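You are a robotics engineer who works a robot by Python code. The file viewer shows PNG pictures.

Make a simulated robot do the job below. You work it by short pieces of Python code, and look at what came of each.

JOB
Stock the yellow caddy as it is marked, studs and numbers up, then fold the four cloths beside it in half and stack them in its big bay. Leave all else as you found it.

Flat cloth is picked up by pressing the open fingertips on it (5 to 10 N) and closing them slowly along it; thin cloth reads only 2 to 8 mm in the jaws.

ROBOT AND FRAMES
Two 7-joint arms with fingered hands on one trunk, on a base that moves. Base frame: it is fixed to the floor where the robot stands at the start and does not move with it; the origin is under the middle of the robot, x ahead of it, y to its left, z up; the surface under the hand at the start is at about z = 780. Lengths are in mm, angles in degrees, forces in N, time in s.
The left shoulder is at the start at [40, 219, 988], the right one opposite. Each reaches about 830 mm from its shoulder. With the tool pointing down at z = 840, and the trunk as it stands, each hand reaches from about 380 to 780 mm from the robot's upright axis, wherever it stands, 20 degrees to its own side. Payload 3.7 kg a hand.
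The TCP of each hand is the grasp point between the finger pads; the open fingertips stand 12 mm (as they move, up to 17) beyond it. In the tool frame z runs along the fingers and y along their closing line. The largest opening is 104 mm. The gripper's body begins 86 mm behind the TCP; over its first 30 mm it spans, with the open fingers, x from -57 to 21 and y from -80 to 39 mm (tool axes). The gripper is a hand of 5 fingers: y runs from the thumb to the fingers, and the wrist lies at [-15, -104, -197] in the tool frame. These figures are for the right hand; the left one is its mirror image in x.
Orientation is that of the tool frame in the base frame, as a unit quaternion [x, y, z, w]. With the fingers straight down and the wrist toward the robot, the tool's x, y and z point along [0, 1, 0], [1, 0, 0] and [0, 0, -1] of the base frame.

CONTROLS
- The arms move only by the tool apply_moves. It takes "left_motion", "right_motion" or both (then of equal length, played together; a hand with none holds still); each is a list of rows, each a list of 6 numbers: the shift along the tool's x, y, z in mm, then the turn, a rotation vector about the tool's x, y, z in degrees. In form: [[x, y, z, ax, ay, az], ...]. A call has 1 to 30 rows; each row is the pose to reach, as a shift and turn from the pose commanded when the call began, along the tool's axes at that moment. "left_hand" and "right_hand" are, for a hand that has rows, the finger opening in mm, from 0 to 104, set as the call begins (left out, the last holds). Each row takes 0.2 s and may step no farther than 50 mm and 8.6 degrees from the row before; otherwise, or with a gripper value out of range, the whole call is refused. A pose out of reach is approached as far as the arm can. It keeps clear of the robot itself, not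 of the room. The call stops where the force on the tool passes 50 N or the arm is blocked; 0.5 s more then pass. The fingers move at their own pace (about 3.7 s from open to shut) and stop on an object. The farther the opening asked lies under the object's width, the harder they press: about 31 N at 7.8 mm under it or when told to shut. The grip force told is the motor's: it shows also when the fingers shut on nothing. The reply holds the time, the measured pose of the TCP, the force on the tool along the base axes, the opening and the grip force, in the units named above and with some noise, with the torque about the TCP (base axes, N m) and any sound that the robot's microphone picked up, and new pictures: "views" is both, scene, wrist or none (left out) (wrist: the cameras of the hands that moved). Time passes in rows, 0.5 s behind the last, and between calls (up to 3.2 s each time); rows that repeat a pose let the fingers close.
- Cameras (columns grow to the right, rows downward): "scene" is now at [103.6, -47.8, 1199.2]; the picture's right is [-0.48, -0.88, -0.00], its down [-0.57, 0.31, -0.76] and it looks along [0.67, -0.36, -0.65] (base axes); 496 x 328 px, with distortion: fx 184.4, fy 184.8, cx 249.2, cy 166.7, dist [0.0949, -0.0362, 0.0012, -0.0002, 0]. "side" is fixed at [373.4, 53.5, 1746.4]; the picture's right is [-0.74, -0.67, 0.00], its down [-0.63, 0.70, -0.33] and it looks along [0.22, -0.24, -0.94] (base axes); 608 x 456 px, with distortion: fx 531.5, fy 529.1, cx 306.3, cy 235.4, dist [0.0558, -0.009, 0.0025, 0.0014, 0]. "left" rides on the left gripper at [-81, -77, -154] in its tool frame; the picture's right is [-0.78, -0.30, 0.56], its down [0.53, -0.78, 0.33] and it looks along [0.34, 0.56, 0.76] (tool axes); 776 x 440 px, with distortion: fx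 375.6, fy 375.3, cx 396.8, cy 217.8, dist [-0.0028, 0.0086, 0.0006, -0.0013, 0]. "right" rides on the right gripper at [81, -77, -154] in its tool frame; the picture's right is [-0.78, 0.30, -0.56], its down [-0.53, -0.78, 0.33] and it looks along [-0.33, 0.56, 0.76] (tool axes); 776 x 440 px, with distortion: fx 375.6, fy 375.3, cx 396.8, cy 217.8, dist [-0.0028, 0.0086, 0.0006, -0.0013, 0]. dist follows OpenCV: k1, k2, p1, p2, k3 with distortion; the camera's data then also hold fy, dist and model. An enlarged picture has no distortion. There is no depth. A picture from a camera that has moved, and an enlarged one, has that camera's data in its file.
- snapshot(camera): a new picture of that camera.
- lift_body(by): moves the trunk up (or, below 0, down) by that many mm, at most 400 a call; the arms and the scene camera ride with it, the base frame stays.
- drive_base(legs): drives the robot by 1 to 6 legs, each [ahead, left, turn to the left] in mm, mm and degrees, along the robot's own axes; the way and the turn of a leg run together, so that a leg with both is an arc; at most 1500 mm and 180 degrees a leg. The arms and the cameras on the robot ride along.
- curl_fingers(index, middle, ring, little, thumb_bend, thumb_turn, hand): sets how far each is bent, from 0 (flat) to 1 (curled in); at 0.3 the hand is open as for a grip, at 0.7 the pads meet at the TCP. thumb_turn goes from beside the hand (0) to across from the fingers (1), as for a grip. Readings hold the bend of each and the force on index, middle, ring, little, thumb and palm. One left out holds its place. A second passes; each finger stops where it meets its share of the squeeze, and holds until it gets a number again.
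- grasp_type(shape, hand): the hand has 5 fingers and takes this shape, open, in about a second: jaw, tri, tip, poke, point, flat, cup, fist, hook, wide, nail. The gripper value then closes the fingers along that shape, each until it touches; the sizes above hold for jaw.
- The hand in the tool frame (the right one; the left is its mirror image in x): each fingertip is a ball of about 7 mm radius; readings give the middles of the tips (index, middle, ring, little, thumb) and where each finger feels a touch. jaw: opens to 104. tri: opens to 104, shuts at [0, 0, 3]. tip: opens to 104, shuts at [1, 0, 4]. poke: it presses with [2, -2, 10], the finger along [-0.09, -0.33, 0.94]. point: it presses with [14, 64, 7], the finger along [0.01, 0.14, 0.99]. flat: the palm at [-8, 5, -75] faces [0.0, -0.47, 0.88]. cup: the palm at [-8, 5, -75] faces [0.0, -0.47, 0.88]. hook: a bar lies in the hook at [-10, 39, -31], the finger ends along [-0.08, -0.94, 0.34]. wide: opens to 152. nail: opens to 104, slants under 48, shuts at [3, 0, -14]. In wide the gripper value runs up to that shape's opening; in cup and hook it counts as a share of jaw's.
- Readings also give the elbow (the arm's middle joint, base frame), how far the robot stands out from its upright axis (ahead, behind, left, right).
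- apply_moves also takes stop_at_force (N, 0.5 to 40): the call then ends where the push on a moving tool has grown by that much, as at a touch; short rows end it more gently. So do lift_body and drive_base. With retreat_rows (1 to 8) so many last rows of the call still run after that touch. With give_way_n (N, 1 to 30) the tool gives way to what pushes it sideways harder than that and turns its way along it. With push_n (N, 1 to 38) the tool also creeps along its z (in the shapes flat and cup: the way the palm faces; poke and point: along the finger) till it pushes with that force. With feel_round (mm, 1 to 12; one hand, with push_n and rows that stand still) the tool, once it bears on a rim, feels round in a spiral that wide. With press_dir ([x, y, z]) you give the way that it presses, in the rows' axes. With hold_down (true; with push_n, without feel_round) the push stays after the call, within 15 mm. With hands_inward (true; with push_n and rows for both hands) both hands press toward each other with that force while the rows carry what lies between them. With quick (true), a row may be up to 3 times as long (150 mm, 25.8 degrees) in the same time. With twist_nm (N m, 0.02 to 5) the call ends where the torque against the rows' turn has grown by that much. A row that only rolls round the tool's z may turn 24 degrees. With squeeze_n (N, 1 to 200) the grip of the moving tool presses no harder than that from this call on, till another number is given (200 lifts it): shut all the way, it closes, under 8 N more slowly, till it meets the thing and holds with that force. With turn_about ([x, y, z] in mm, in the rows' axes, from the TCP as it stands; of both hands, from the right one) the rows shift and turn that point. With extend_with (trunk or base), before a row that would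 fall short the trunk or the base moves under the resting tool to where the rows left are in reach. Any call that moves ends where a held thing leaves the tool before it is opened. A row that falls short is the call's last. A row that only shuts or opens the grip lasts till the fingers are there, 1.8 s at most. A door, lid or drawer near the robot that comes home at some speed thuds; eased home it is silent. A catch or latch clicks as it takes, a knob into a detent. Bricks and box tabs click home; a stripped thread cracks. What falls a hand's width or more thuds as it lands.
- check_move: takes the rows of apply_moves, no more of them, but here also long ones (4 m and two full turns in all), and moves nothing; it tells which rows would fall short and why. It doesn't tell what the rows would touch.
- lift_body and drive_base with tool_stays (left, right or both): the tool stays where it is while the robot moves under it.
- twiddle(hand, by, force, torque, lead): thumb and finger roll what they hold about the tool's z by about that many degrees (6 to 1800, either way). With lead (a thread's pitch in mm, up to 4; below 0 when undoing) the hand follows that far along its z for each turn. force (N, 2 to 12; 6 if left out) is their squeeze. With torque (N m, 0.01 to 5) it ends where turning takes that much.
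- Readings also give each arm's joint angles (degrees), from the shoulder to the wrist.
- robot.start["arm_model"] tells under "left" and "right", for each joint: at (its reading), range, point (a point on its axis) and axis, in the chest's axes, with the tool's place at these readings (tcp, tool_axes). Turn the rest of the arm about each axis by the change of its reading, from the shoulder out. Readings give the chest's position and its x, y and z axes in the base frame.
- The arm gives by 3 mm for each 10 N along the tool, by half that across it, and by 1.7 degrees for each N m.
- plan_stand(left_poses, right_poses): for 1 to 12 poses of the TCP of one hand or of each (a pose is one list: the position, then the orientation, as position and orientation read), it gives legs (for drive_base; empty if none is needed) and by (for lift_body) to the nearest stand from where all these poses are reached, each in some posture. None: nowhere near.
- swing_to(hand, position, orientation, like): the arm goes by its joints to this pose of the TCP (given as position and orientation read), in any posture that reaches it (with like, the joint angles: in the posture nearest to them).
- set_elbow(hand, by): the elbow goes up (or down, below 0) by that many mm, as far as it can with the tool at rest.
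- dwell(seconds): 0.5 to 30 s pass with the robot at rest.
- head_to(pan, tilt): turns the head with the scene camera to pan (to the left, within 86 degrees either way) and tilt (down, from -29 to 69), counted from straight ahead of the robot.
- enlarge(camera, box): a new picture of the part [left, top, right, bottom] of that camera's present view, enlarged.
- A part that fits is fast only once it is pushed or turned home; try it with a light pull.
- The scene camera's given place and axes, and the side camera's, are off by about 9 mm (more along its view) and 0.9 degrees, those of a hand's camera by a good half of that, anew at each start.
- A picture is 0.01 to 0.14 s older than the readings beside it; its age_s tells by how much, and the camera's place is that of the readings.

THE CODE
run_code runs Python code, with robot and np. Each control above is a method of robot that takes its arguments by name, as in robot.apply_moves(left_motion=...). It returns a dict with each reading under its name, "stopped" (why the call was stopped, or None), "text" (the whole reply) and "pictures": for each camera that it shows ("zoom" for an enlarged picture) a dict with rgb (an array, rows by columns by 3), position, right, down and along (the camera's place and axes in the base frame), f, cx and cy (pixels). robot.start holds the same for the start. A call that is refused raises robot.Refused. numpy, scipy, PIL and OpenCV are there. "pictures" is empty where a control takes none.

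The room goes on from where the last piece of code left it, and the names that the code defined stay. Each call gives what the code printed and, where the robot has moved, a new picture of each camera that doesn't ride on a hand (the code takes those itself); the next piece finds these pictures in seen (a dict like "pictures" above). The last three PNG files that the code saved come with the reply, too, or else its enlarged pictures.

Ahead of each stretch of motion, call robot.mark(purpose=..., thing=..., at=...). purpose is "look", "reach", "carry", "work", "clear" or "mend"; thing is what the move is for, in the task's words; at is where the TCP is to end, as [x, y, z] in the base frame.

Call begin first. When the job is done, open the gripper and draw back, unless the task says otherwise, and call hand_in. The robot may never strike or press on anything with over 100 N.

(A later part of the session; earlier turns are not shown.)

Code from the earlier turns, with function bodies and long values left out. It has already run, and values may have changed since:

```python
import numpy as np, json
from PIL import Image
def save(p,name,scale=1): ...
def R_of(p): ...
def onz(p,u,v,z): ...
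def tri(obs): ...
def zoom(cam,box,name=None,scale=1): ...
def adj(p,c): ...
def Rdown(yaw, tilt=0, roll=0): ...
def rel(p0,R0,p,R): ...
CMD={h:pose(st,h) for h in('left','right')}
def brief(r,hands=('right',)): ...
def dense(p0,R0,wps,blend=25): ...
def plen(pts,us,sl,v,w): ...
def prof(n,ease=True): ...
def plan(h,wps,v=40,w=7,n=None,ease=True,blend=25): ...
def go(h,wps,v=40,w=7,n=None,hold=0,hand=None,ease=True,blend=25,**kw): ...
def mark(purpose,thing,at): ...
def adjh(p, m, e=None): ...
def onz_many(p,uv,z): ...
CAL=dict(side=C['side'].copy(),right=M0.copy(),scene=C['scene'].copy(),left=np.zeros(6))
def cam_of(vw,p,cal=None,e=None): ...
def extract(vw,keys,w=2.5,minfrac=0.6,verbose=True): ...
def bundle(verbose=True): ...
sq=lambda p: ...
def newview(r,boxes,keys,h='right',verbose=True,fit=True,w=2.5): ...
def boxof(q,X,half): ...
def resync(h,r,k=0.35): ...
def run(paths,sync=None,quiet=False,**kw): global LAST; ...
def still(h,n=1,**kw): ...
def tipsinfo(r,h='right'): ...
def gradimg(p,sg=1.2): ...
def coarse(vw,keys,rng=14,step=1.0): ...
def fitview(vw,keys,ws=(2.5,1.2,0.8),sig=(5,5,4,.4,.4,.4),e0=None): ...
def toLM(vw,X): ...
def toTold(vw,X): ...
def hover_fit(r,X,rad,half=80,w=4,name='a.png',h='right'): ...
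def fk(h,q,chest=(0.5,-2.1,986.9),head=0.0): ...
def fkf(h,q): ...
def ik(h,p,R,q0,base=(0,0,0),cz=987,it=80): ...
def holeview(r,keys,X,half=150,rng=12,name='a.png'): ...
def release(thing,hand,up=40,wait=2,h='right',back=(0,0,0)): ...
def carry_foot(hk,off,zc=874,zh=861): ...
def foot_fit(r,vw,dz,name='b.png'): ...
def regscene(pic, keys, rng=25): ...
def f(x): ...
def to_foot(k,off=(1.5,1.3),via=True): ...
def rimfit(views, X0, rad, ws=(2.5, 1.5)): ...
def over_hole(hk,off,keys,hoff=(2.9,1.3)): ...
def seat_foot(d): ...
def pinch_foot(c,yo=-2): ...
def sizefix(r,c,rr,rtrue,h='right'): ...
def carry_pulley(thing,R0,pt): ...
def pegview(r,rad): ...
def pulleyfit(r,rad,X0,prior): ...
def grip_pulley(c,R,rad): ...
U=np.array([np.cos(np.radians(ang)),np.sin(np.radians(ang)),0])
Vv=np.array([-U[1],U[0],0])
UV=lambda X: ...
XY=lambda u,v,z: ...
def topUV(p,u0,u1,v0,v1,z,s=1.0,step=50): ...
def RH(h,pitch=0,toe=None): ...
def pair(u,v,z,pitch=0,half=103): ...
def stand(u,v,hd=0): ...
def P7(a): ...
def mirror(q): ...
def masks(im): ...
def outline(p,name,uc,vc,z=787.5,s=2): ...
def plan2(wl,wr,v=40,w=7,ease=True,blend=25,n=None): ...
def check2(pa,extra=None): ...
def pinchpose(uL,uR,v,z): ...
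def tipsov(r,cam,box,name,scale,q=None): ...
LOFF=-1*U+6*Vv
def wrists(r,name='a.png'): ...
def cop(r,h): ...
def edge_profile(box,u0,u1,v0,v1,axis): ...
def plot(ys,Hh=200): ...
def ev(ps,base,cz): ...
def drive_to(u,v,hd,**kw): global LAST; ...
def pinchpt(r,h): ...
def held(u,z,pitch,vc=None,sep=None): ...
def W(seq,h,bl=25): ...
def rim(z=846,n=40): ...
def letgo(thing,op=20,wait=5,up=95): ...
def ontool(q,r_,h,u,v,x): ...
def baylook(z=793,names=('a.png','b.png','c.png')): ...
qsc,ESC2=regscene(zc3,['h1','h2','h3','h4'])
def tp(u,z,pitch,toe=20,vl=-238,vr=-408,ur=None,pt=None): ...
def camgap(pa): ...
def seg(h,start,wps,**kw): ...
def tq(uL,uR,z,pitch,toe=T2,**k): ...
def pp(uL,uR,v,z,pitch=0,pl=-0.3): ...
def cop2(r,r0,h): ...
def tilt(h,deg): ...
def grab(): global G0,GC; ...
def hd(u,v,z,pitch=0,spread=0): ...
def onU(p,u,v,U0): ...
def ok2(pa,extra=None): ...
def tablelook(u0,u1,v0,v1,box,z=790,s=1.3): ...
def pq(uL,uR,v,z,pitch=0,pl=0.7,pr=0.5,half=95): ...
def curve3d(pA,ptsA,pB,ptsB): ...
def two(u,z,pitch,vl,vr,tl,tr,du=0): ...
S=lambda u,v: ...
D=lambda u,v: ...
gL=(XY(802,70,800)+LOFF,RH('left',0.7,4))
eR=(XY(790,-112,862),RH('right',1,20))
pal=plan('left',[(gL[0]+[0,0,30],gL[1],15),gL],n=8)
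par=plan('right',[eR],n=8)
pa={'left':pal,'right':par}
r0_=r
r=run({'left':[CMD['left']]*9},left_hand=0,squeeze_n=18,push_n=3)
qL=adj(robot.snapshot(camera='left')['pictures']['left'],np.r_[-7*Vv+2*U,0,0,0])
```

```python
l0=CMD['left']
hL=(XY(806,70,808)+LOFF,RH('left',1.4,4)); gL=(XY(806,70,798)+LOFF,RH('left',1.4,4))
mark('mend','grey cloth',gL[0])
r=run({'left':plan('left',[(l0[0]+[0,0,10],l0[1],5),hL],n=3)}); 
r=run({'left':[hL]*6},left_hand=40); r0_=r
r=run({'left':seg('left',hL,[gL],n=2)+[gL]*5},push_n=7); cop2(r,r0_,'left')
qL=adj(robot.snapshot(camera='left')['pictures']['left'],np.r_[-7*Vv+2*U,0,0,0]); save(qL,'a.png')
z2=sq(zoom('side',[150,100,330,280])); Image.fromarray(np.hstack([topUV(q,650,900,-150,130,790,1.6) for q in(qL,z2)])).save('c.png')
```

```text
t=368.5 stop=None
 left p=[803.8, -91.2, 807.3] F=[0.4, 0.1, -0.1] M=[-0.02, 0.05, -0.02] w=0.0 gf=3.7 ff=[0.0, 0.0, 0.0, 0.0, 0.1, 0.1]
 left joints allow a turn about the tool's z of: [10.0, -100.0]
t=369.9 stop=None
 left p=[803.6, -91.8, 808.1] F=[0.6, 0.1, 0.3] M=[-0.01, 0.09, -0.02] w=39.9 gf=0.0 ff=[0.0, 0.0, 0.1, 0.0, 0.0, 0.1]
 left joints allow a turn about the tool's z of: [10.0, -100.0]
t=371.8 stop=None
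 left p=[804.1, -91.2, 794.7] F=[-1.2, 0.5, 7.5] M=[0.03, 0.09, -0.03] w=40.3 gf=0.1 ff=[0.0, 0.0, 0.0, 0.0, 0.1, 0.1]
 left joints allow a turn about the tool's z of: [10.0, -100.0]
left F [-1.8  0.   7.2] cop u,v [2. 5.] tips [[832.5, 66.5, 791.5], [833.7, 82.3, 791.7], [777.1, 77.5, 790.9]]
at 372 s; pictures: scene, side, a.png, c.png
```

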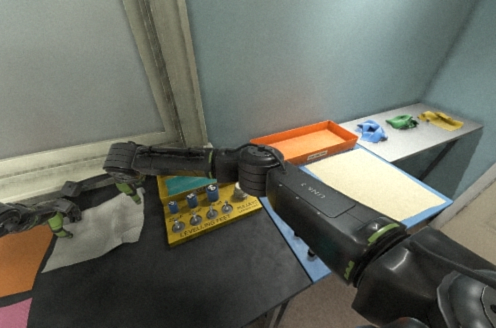

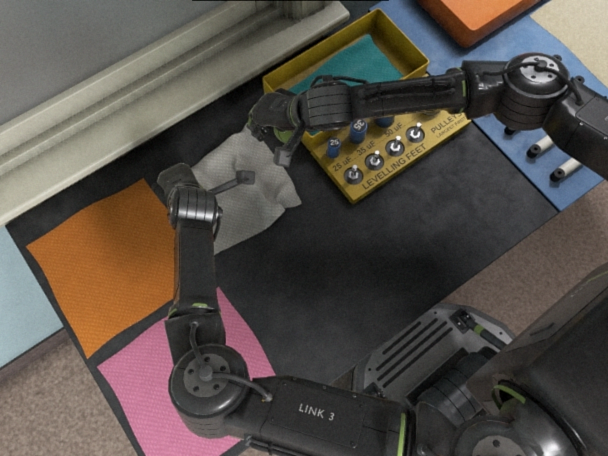

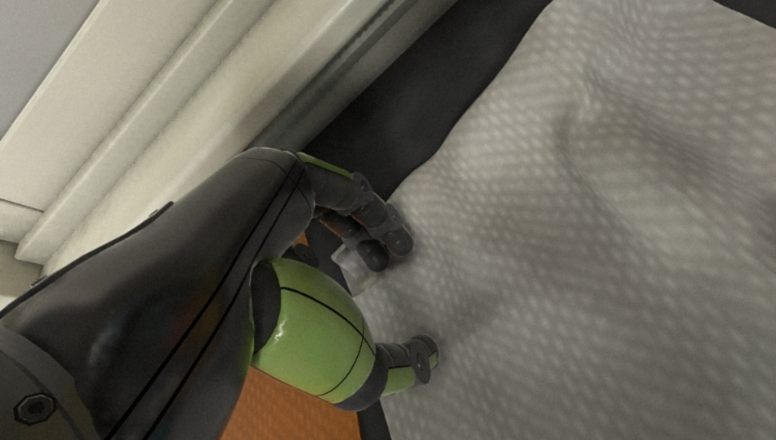

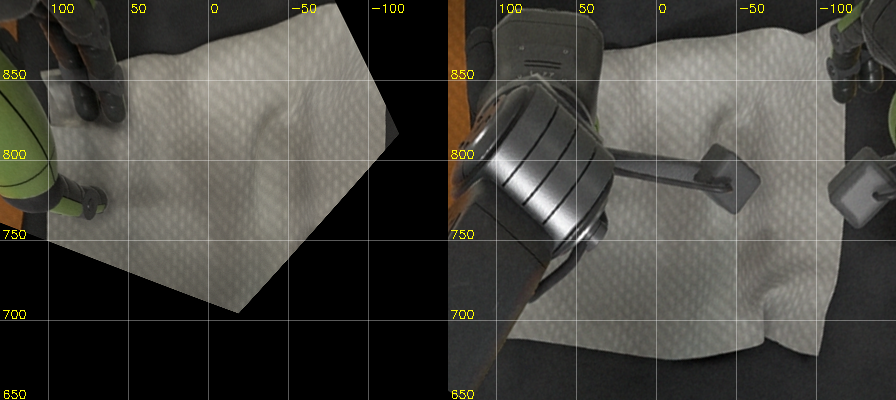

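```python
mark('work','grey cloth',CMD['left'][0])
r=run({'left':[CMD['left']]*10},left_hand=0,squeeze_n=22,push_n=6); tipsinfo(r,'left')
qL=adj(robot.snapshot(camera='left')['pictures']['left'],np.r_[-7*Vv+2*U,0,0,0]); save(qL,'a.png')
z1=adj(zoom('scene',[30,190,130,276],'b.png',2.0),ESC2)
z2=sq(zoom('side',[150,100,330,280])); Image.fromarray(np.hstack([topUV(q,650,900,-150,130,790,1.6) for q in(qL,z2)])).save('c.png')
```

```text
t=375.8 stop=None
 left p=[805.0, -92.4, 796.6] F=[2.1, -1.4, 6.2] M=[-0.01, 0.04, 0.01] w=0.0 gf=22.3 ff=[0.1, 0.0, 0.1, 0.0, 0.0, 0.0]
 left joints allow a turn about the tool's z of: [10.0, -90.0]
  tips [[-7.4, -1.6, 3.3], [9.0, -3.2, 2.9], [-0.8, -13.2, 2.0]]
at 376 s; pictures: scene, side, a.png, b.png, c.png
```

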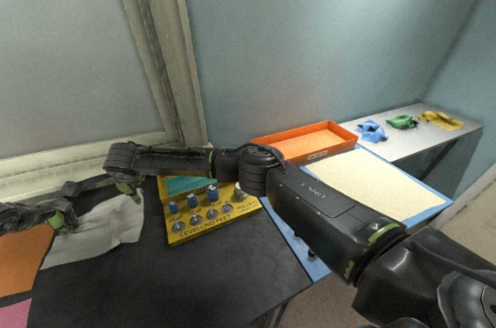

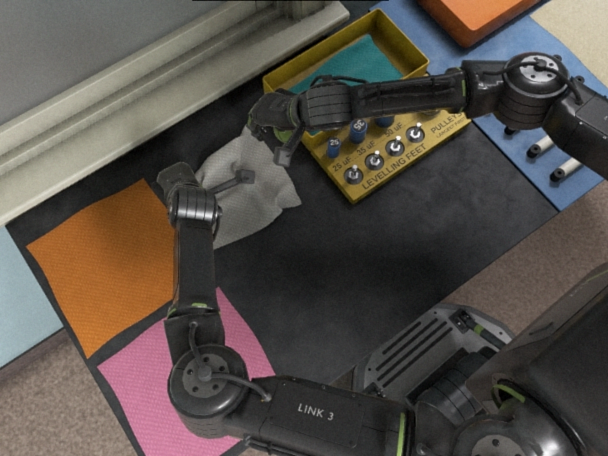

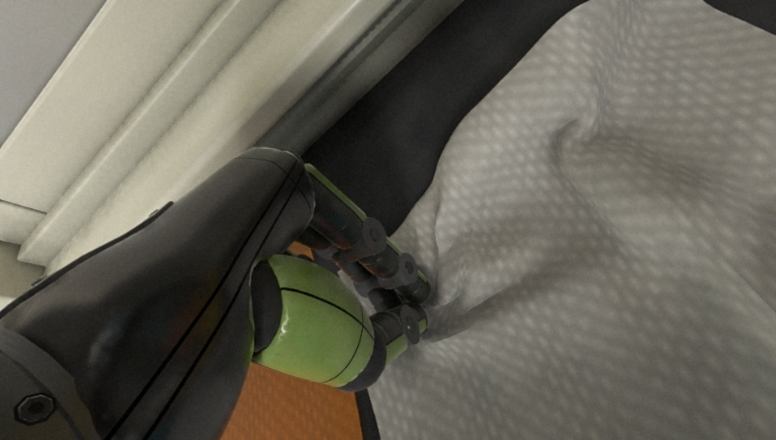

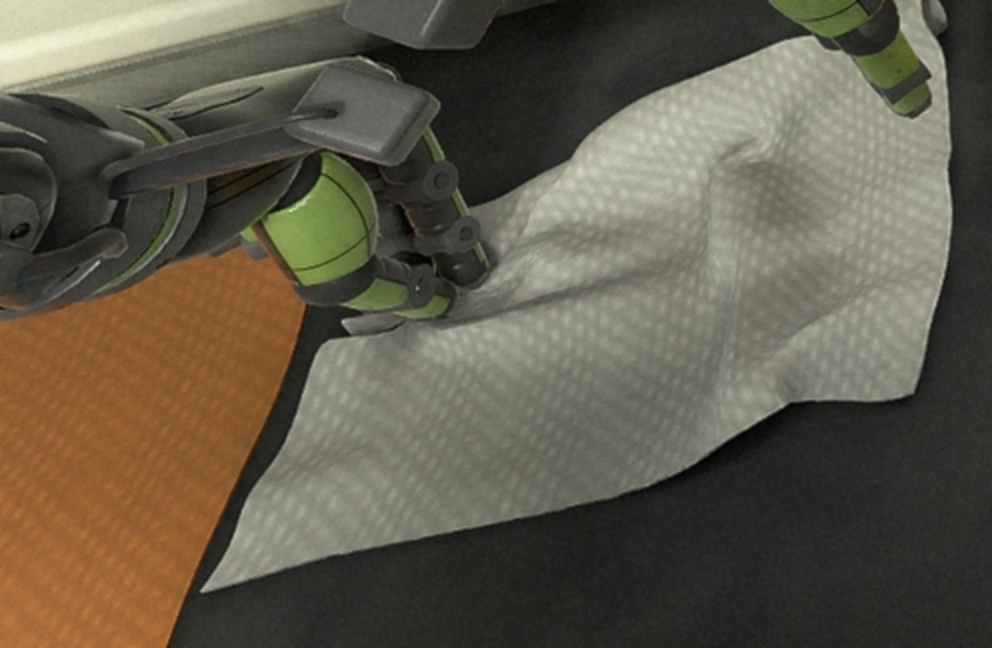

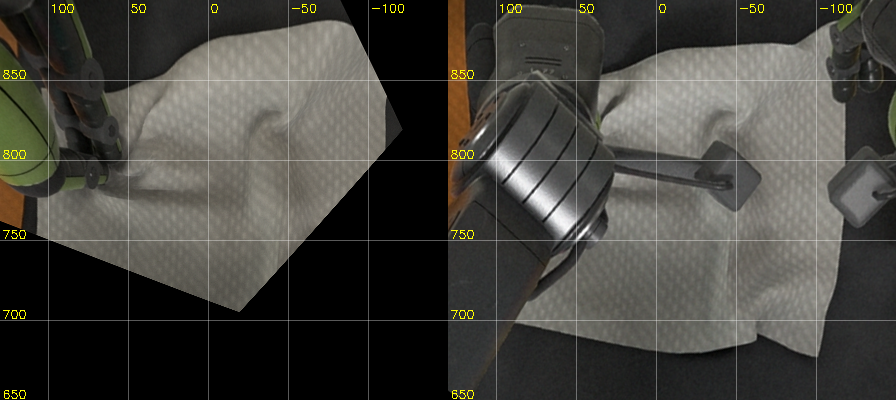

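```python
l0=CMD['left']
eL=(XY(806,84,832)+LOFF,RH('left',1.4,8))
mark('work','grey cloth',eL[0])
pal=plan('left',[(l0[0]+[0,0,20]+2*Vv,l0[1],10),eL],n=6); ok2({'left':pal})
r=run({'left':pal}); tipsinfo(r,'left')
qL,qR,zsd=tablelook(640,920,-180,130,[130,80,350,300])
z1=adj(zoom('scene',[30,175,180,274],'b.png',2.0),ESC2)
```

```text
t=377.3 stop=None
 left p=[804.6, -76.3, 827.5] F=[0.2, -0.1, 0.1] M=[0.01, 0.04, 0.01] w=0.0 gf=22.1 ff=[0.0, 0.1, 0.0, 0.1, 0.1, 0.1]
 left joints allow a turn about the tool's z of: [0.0, -100.0]
  tips [[-7.4, -1.6, 3.3], [9.4, -2.7, 2.0], [0.2, -12.4, 2.7]]
at 378 s; pictures: scene, side, a.png, c.png, b.png
```

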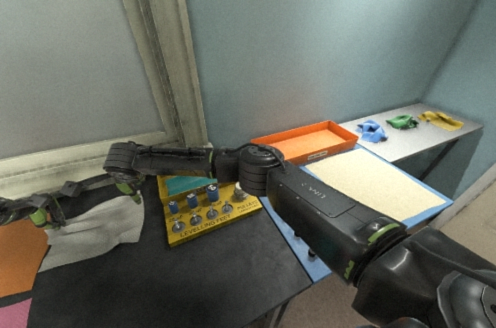

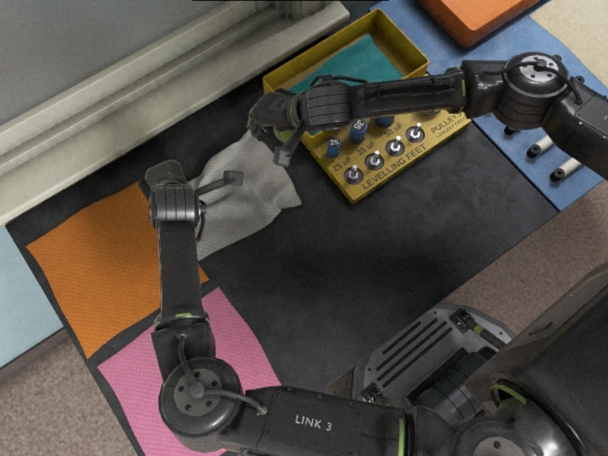

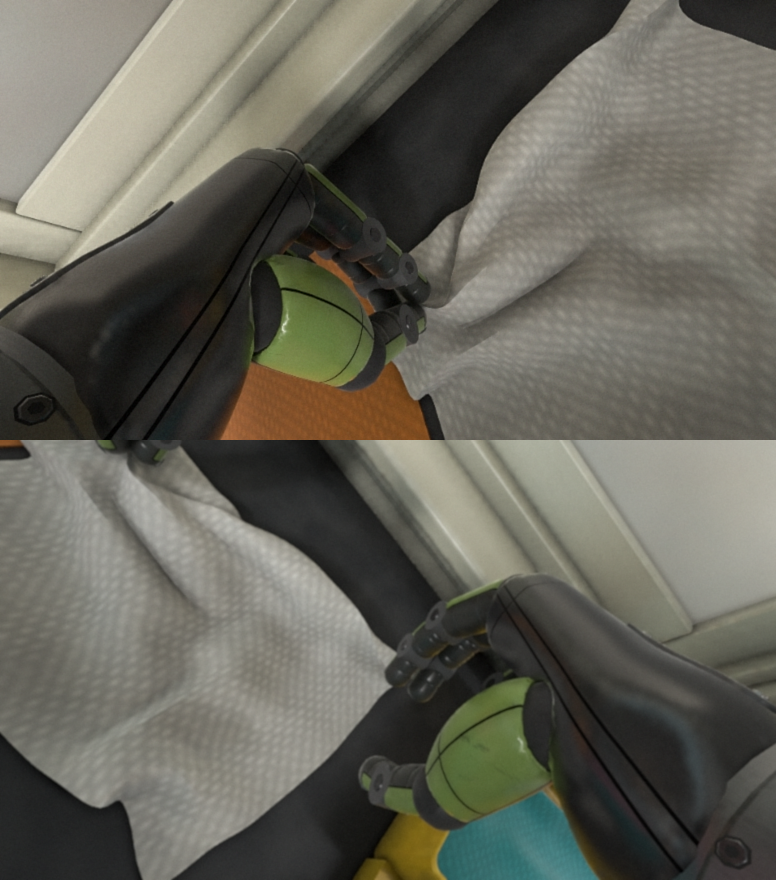

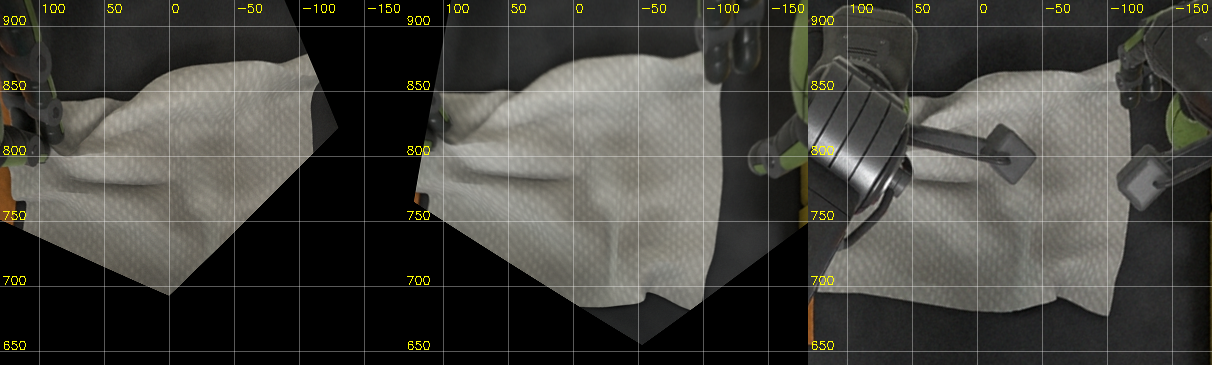

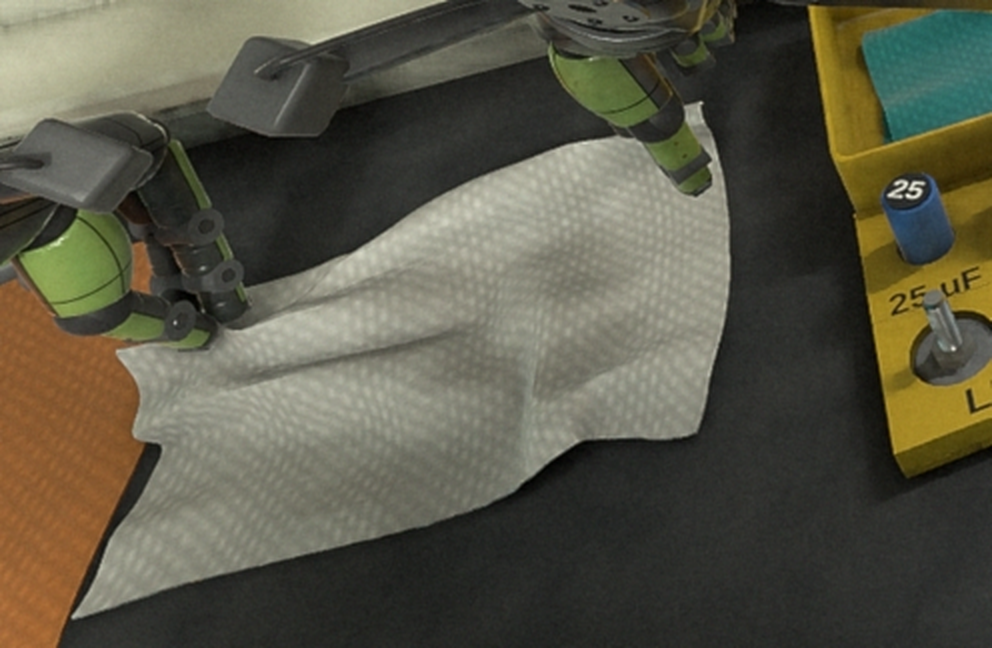

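```python
gR=(XY(798,-84,799)+[1.2,1.5,0],RH('right',1.0,18))
par=plan('right',[(gR[0]+[0,0,30],gR[1],15),gR],n=8)
camgap({'left':[CMD['left']]*8,'right':par}); ok2({'right':par})
mark('reach','grey cloth',gR[0])
r=run({'right':par},right_hand=42); r0_=r
r=run({'right':[CMD['right']]*5},push_n=7); cop2(r,r0_,'right')
qR=adjh(robot.snapshot(camera='right')['pictures']['right'],CAL['right']); save(qR,'a.png')
```

```text
[(84, 159, 173), (74, 152, 167), (63, 145, 159), (52, 138, 153), (47, 135, 149), (49, 136, 148), (52, 138, 149), (54, 140, 149)]
t=380.0 stop=None
 right p=[764.3, -244.5, 798.9] F=[0.1, 0.2, 0.2] M=[-0.02, 0.02, -0.01] w=42.2 gf=0.0 ff=[0.0, 0.0, 0.0, 0.1, 0.1, 0.1]
 right joints allow a turn about the tool's z of: [30.0, -40.0]
t=381.3 stop=None
 right p=[764.5, -244.0, 794.7] F=[-0.4, 0.3, 7.3] M=[-0.08, 0.23, -0.03] w=42.9 gf=0.1 ff=[0.0, 0.0, 0.0, 0.0, 0.0, 0.1]
 right joints allow a turn about the tool's z of: [20.0, -30.0]
right F [-0.5 -0.   7.1] cop u,v [-26. -14.] tips [[822.4, -64.5, 791.4], [828.3, -81.4, 791.6], [770.5, -90.5, 791.6]]
at 381 s; pictures: scene, side, a.png
```

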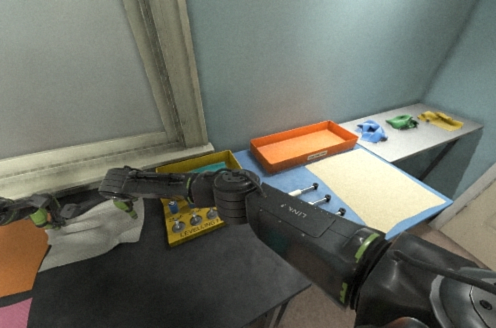

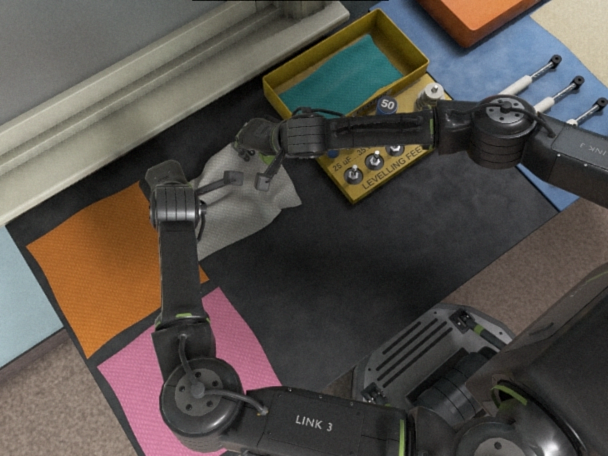

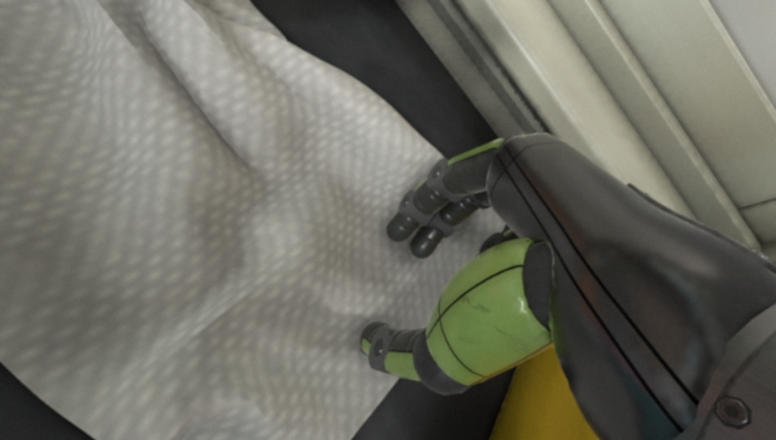

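```python
def copu(r,r0,h):
    F=np.array(r[h+'_ft_force'])-r0[h+'_ft_force']; M=np.array(r[h+'_moment'])-r0[h+'_moment']
    return -(M@Vv+0.011*(F@U))/F[2]*1000
mark('work','grey cloth',CMD['right'][0])
r=run({'right':[tilt('right',-0.8)]*3},push_n=7); cop2(r,r0_,'right')
if abs(copu(r,r0_,'right'))<14:
    r=run({'right':[CMD['right']]*10},right_hand=0,squeeze_n=22,push_n=6); tipsinfo(r,'right')
    qL,qR,zsd=tablelook(640,920,-180,130,[130,80,350,300])
    z1=adj(zoom('scene',[30,175,180,274],'b.png',2.0),ESC2)
```

```text
t=382.1 stop=None
 right p=[764.7, -244.3, 794.8] F=[-0.2, 0.1, 6.2] M=[-0.08, 0.14, 0.0] w=41.9 gf=0.1 ff=[0.0, 0.0, 0.1, 0.0, 0.0, 0.1]
 right joints allow a turn about the tool's z of: [20.0, -30.0]
right F [-0.3 -0.2  6. ] cop u,v [-17. -14.] tips [[822.7, -64.8, 791.2], [828.5, -81.7, 791.2], [770.7, -90.7, 792.1]]
at 382 s; pictures: scene, side
```

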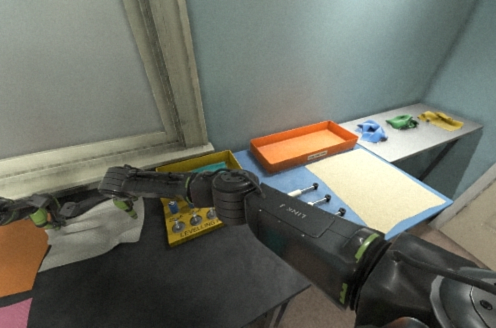

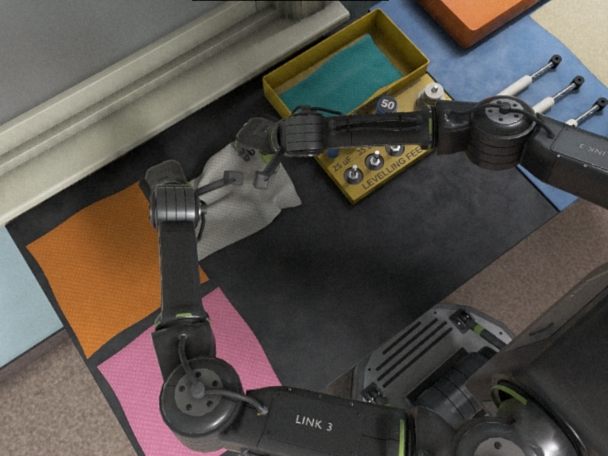

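```python
r=run({'right':[tilt('right',-0.7)]*3},push_n=7); cop2(r,r0_,'right')
if abs(copu(r,r0_,'right'))<14:
    r=run({'right':[CMD['right']]*10},right_hand=0,squeeze_n=22,push_n=6); tipsinfo(r,'right')
    qL,qR,zsd=tablelook(640,920,-180,130,[130,80,350,300])
    z1=adj(zoom('scene',[30,175,180,274],'b.png',2.0),ESC2)
```

```text
t=383.3 stop=None
 right p=[765.8, -244.7, 794.7] F=[-0.4, 0.2, 8.8] M=[-0.09, -0.05, -0.09] w=40.3 gf=0.1 ff=[0.1, 0.0, 0.0, 0.0, 0.1, 0.0]
 right joints allow a turn about the tool's z of: [20.0, -30.0]
right F [-0.5 -0.1  8.6] cop u,v [10. -6.] tips [[822.0, -65.0, 790.7], [828.9, -81.1, 790.4], [771.8, -89.6, 791.8]]
t=387.8 stop=None
 right p=[765.8, -245.4, 793.3] F=[0.9, -0.3, 7.0] M=[-0.09, -0.05, -0.02] w=6.3 gf=22.4 ff=[0.0, 0.0, 0.0, 0.0, 0.1, 0.0]
 right joints allow a turn about the tool's z of: [20.0, -30.0]
  tips [[8.0, 13.3, 3.5], [-7.6, 4.9, 2.8], [4.0, -0.5, -0.3]]
at 388 s; pictures: scene, side, a.png, c.png, b.png
```

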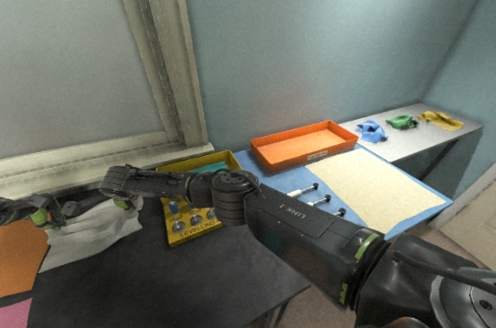

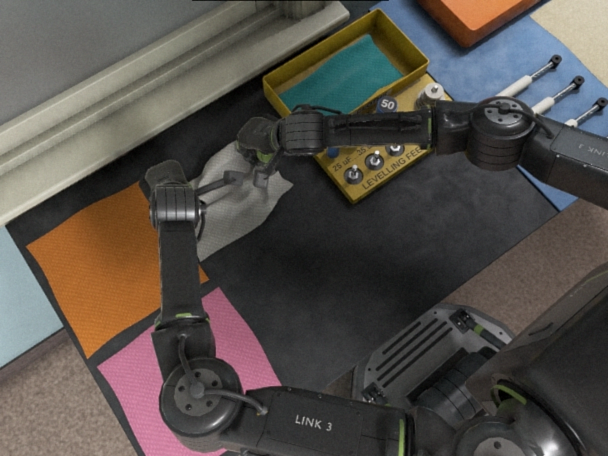

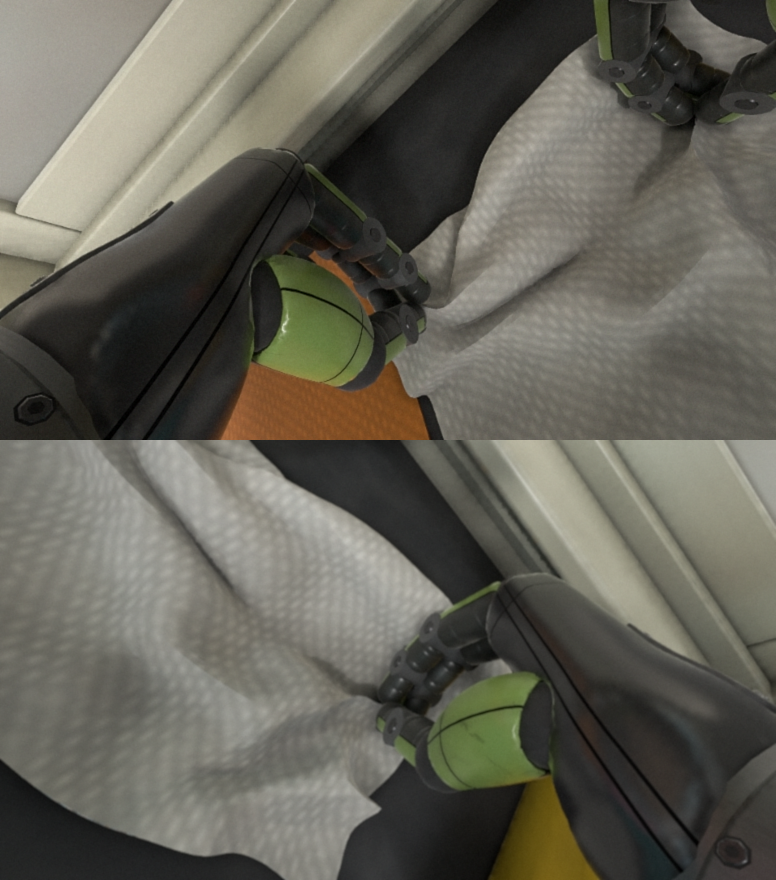

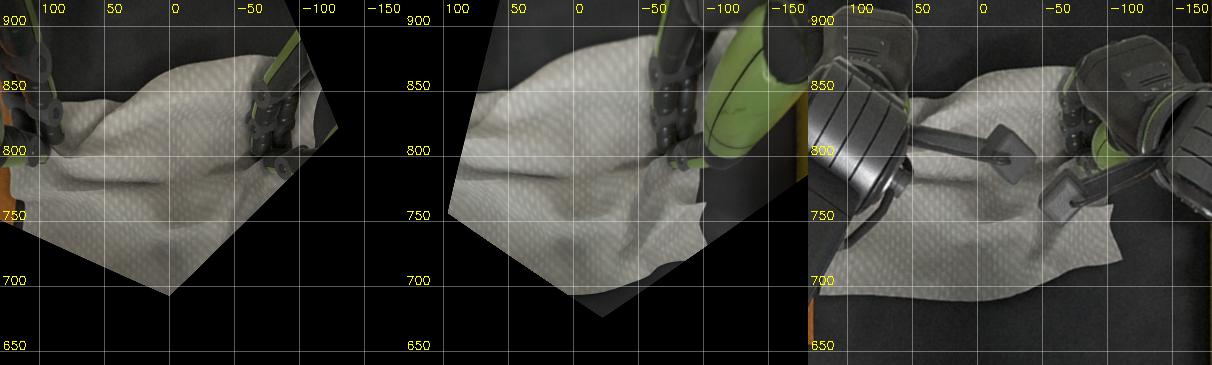

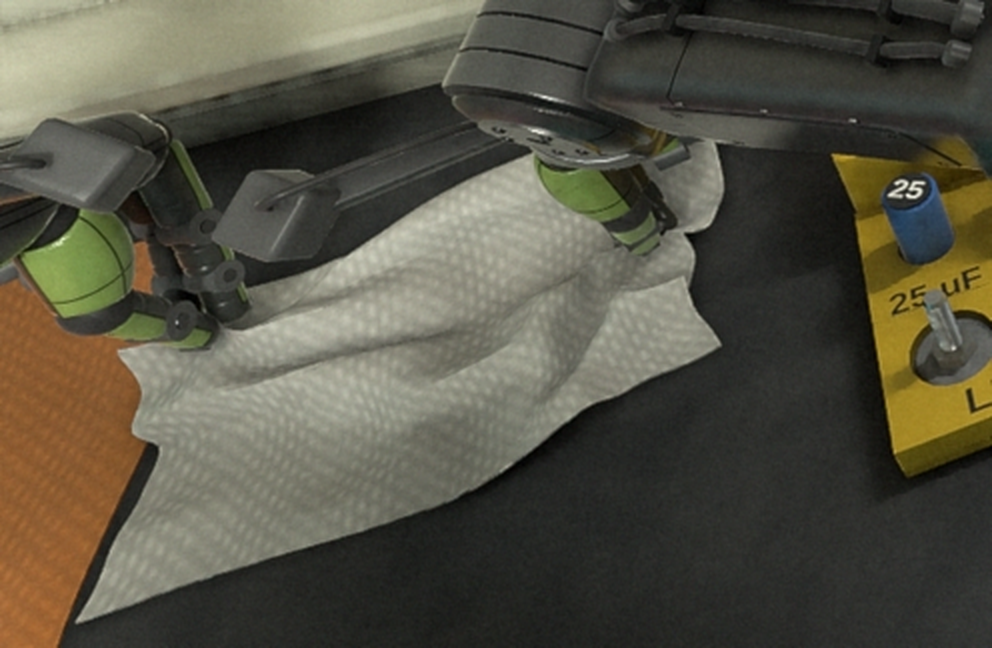

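```python
l0,r0=CMD['left'],CMD['right']
a=two(800,865,2,82,-88,11,19,8); b=two(795,990,5,80,-94,13,20,8)
pal=[l0]*2+plan('left',[(a['left'][0],a['left'][1],20),b['left']],n=12)
par=plan('right',[(r0[0]+[0,0,30],r0[1],15),(a['right'][0],a['right'][1],20),b['right']],n=14)
pa={'left':pal,'right':par}; camgap({h:pa[h][::2] for h in pa}); ok2(pa)
mark('work','grey cloth',b['right'][0])
r=run(pa); tipsinfo(r,'left'); tipsinfo(r,'right')
def hanglook(sb,db):
    qR=adjh(robot.snapshot(camera='right')['pictures']['right'],CAL['right']); qL=adj(robot.snapshot(camera='left')['pictures']['left'],np.r_[-7*Vv+2*U,0,0,0])
    Image.fromarray(np.vstack([qL['rgb'],qR['rgb']])).save('a.png')
    return qL,qR,adj(zoom('scene',sb,'b.png',2.0),ESC2),sq(zoom('side',db,'c.png',1.6))
qL,qR,z1,z2=hanglook([0,140,150,239],[150,70,330,220])
```

```text
[(51, 141, 147), (46, 137, 148), (52, 140, 154), (55, 142, 156), (57, 144, 158), (59, 146, 160), (61, 148, 162)]
t=389.3 stop=stopped in row 5 (right hand): the held thing left the tool; the commanded pose is now the measured one
 left p=[804.0, -78.1, 858.9] F=[0.2, 0.3, 0.0] M=[-0.04, 0.04, -0.01] w=0.0 gf=22.2 ff=[0.1, 0.0, 0.1, 0.0, 0.0, 0.0]
 right p=[760.9, -246.7, 854.9] F=[-0.3, 0.2, 0.6] M=[-0.03, -0.01, -0.02] w=0.0 gf=0.1 ff=[0.1, 0.0, 0.1, 0.0, 0.0, 0.1]
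 left joints allow a turn about the tool's z of: [0.0, -110.0] | right joints allow a turn about the tool's z of: [30.0, -50.0] | stopped in row 5 (right hand): the held thing left the tool; the commanded pose is now the measured one
  tips [[-8.1, -1.1, 3.2], [9.4, -2.7, 2.0], [0.2, -12.4, 2.7]]
  tips [[9.4, 11.5, 2.8], [-9.9, -1.0, 1.1], [3.0, 0.9, 1.6]]
at 389 s; pictures: scene, side, a.png, b.png, c.png
```

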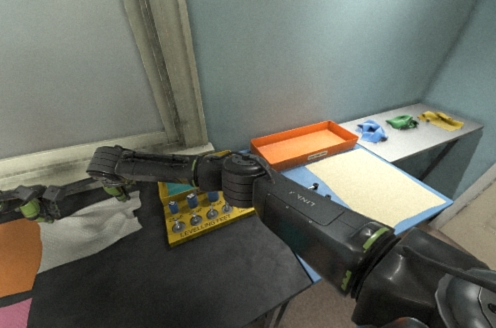

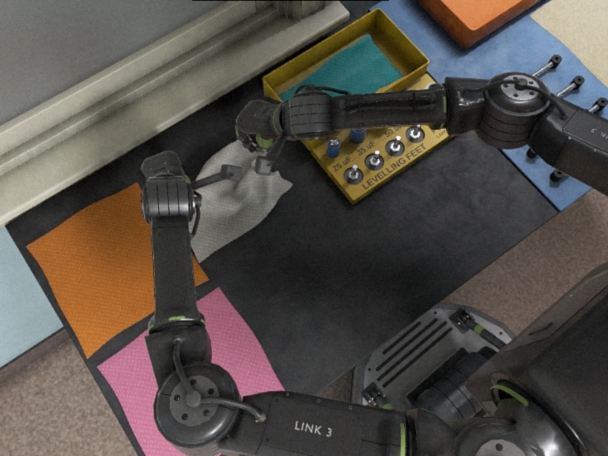

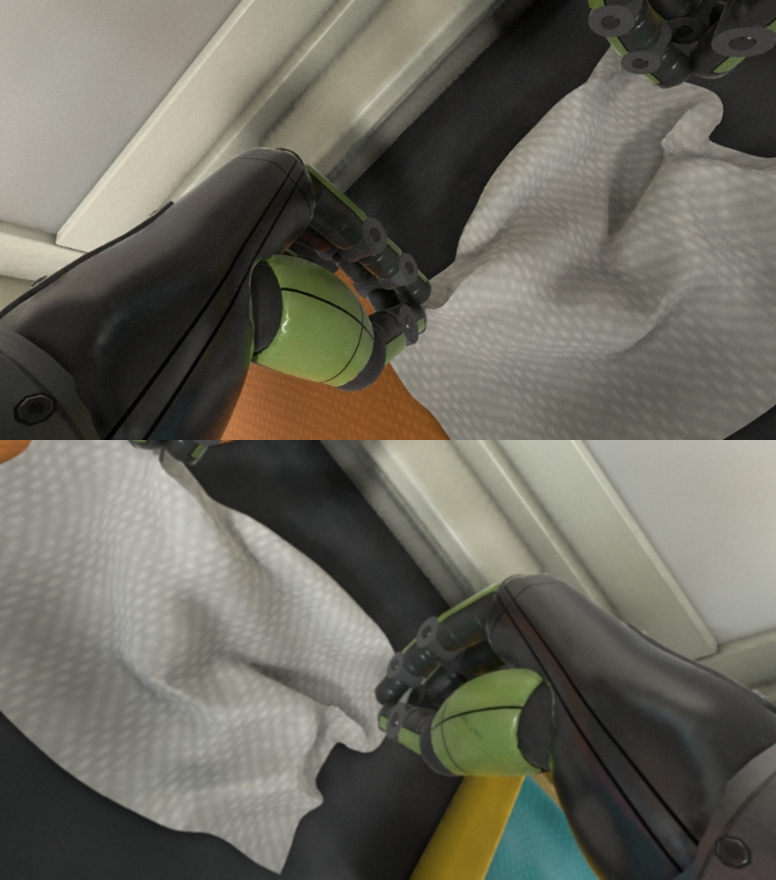

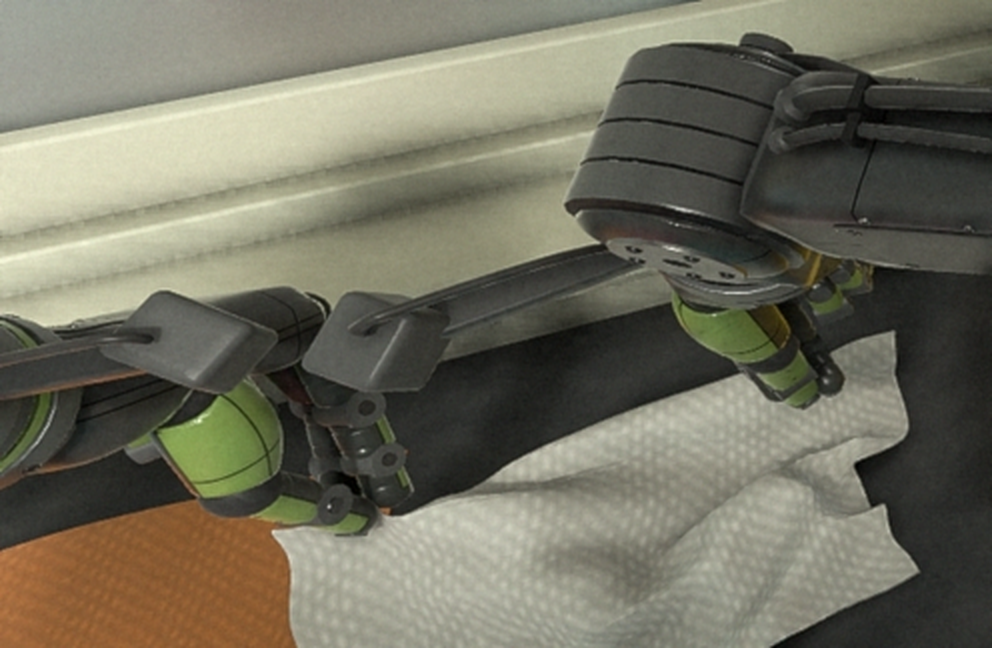

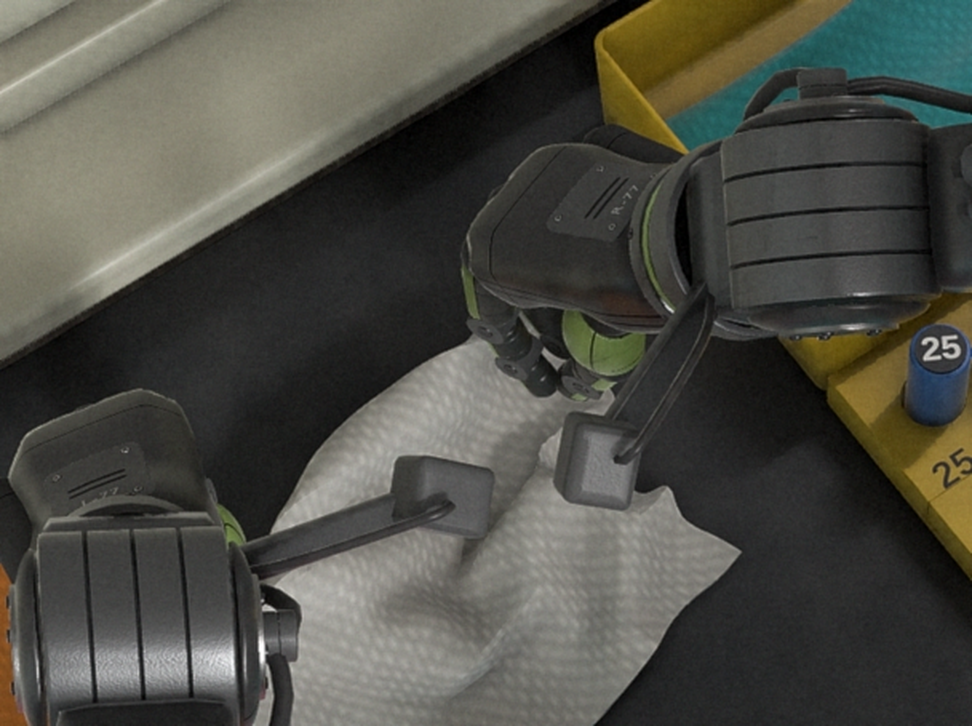

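```python
qa=adjh(zoom('right',[180,190,440,440]),CAL['right']); qb=adj(zoom('left',[540,30,776,257]),np.r_[-7*Vv+2*U,0,0,0])
z1=adj(zoom('scene',[95,180,165,240],'b.png',2.0),ESC2)
save(qa,'a.png'); save(qb,'c.png'); print(qa['rgb'].shape,qb['rgb'].shape,z1['rgb'].shape)
```

```text
(443, 776, 3) (443, 776, 3) (324, 496, 3)
at 389 s; pictures: b.png, a.png, c.png
```

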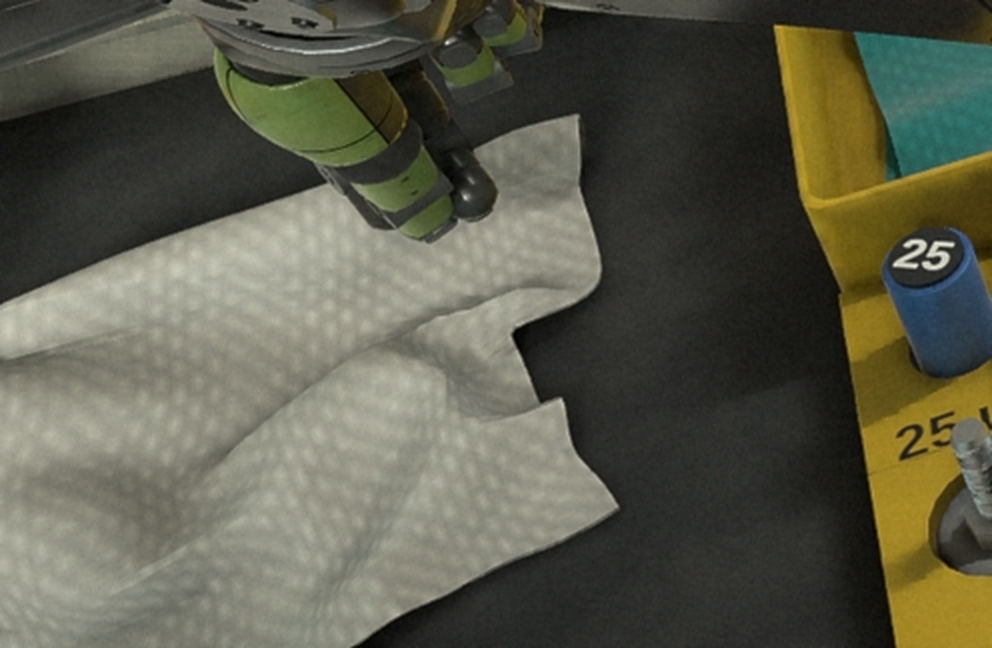

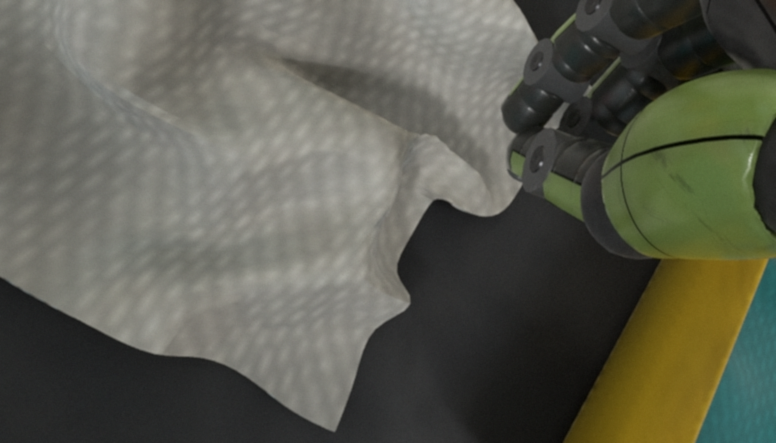

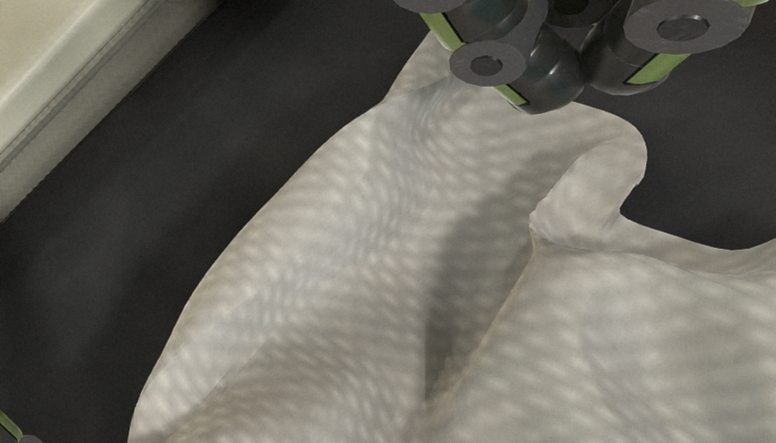

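```python
S=lambda u,v:(z1,u/2,v/2)
P={}
for n,obs in dict(near=[S(619,508),(qa,335,431)],kink=[S(573,450),(qa,372,332)],spike=[S(563,398),(qa,409,300)],notch=[S(513,333),(qa,440,199),(qb,621,210)],bend=[S(598,280),(qa,495,214),(qb,645,150)],apex=[S(432,320),(qa,425,135),(qb,533,215)],apex2=[(qa,425,135),(qb,533,215)],foot=[(qa,275,57),(qb,425,405)]).items():
    X,res=tri(obs); P[n]=UV(X); print(n,UV(X).round(1),res)
for uv in[(580,190),(579,115)]: print([UV(onz(z1,uv[0]/2,uv[1]/2,z)).round() for z in(788,795)])
print(UV(onz(qa,398,265,790)).round())
```

```text
near [ 725.4 -109.6  781.9] [0.0, 0.0]
kink [751.6 -98.5 782.5] [0.2, 0.2]
spike [764.3 -98.9 791.3] [0.2, 0.2]
notch [795.7 -84.4 789.3] [2.1, 0.8, 3.0]
bend [ 810.3 -106.   782.7] [4.5, 1.8, 6.1]
apex [803.8 -65.4 798.7] [1.1, 1.8, 1.1]
apex2 [798.6 -62.2 808.8] [0.2, 0.2]
foot [782.2 -11.8 797.7] [1.0, 1.0]
[array([ 853., -105.,  788.]), array([ 845., -107.,  795.])]
[array([ 888., -106.,  788.]), array([ 881., -108.,  795.])]
[770. -89. 790.]
at 389 s; pictures: none, as the robot has not moved
```

```python
r0=CMD['right']
hR=(XY(800,-72,832)+[1.2,1.5,0],RH('right',0.5,23)); gR=(XY(800,-72,799)+[1.2,1.5,0],RH('right',0.5,23))
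par=plan('right',[hR],n=5)+[hR]*2
camgap({'left':[CMD['left']]*8,'right':par+[gR]}); ok2({'right':par+[gR]})
mark('mend','grey cloth',gR[0])
r=run({'right':par},right_hand=40)
r=run({'right':plan('right',[gR],n=5)}); r0_=r
qa=adjh(zoom('right',[230,150,490,400]),CAL['right']); qb=adj(zoom('left',[540,30,776,257]),np.r_[-7*Vv+2*U,0,0,0])
Image.fromarray(np.vstack([qa['rgb'],qb['rgb']])).save('a.png')
```

```text
[(51, 138, 153), (50, 137, 150), (50, 137, 148), (50, 136, 147), (50, 136, 146), (50, 136, 146), (50, 136, 146), (73, 142, 152)]
t=390.8 stop=None
 right p=[768.9, -233.9, 832.1] F=[-0.2, 0.2, 0.4] M=[-0.04, -0.01, -0.02] w=37.3 gf=0.0 ff=[0.0, 0.0, 0.1, 0.0, 0.1, 0.0]
 right joints allow a turn about the tool's z of: [30.0, -30.0]
t=392.1 stop=None
 right p=[769.5, -233.4, 798.6] F=[-0.3, -0.1, 0.7] M=[0.0, 0.0, 0.0] w=37.3 gf=0.1 ff=[0.0, 0.0, 0.0, 0.0, 0.0, 0.0]
 right joints allow a turn about the tool's z of: [20.0, -20.0]
at 392 s; pictures: scene, side, a.png
```

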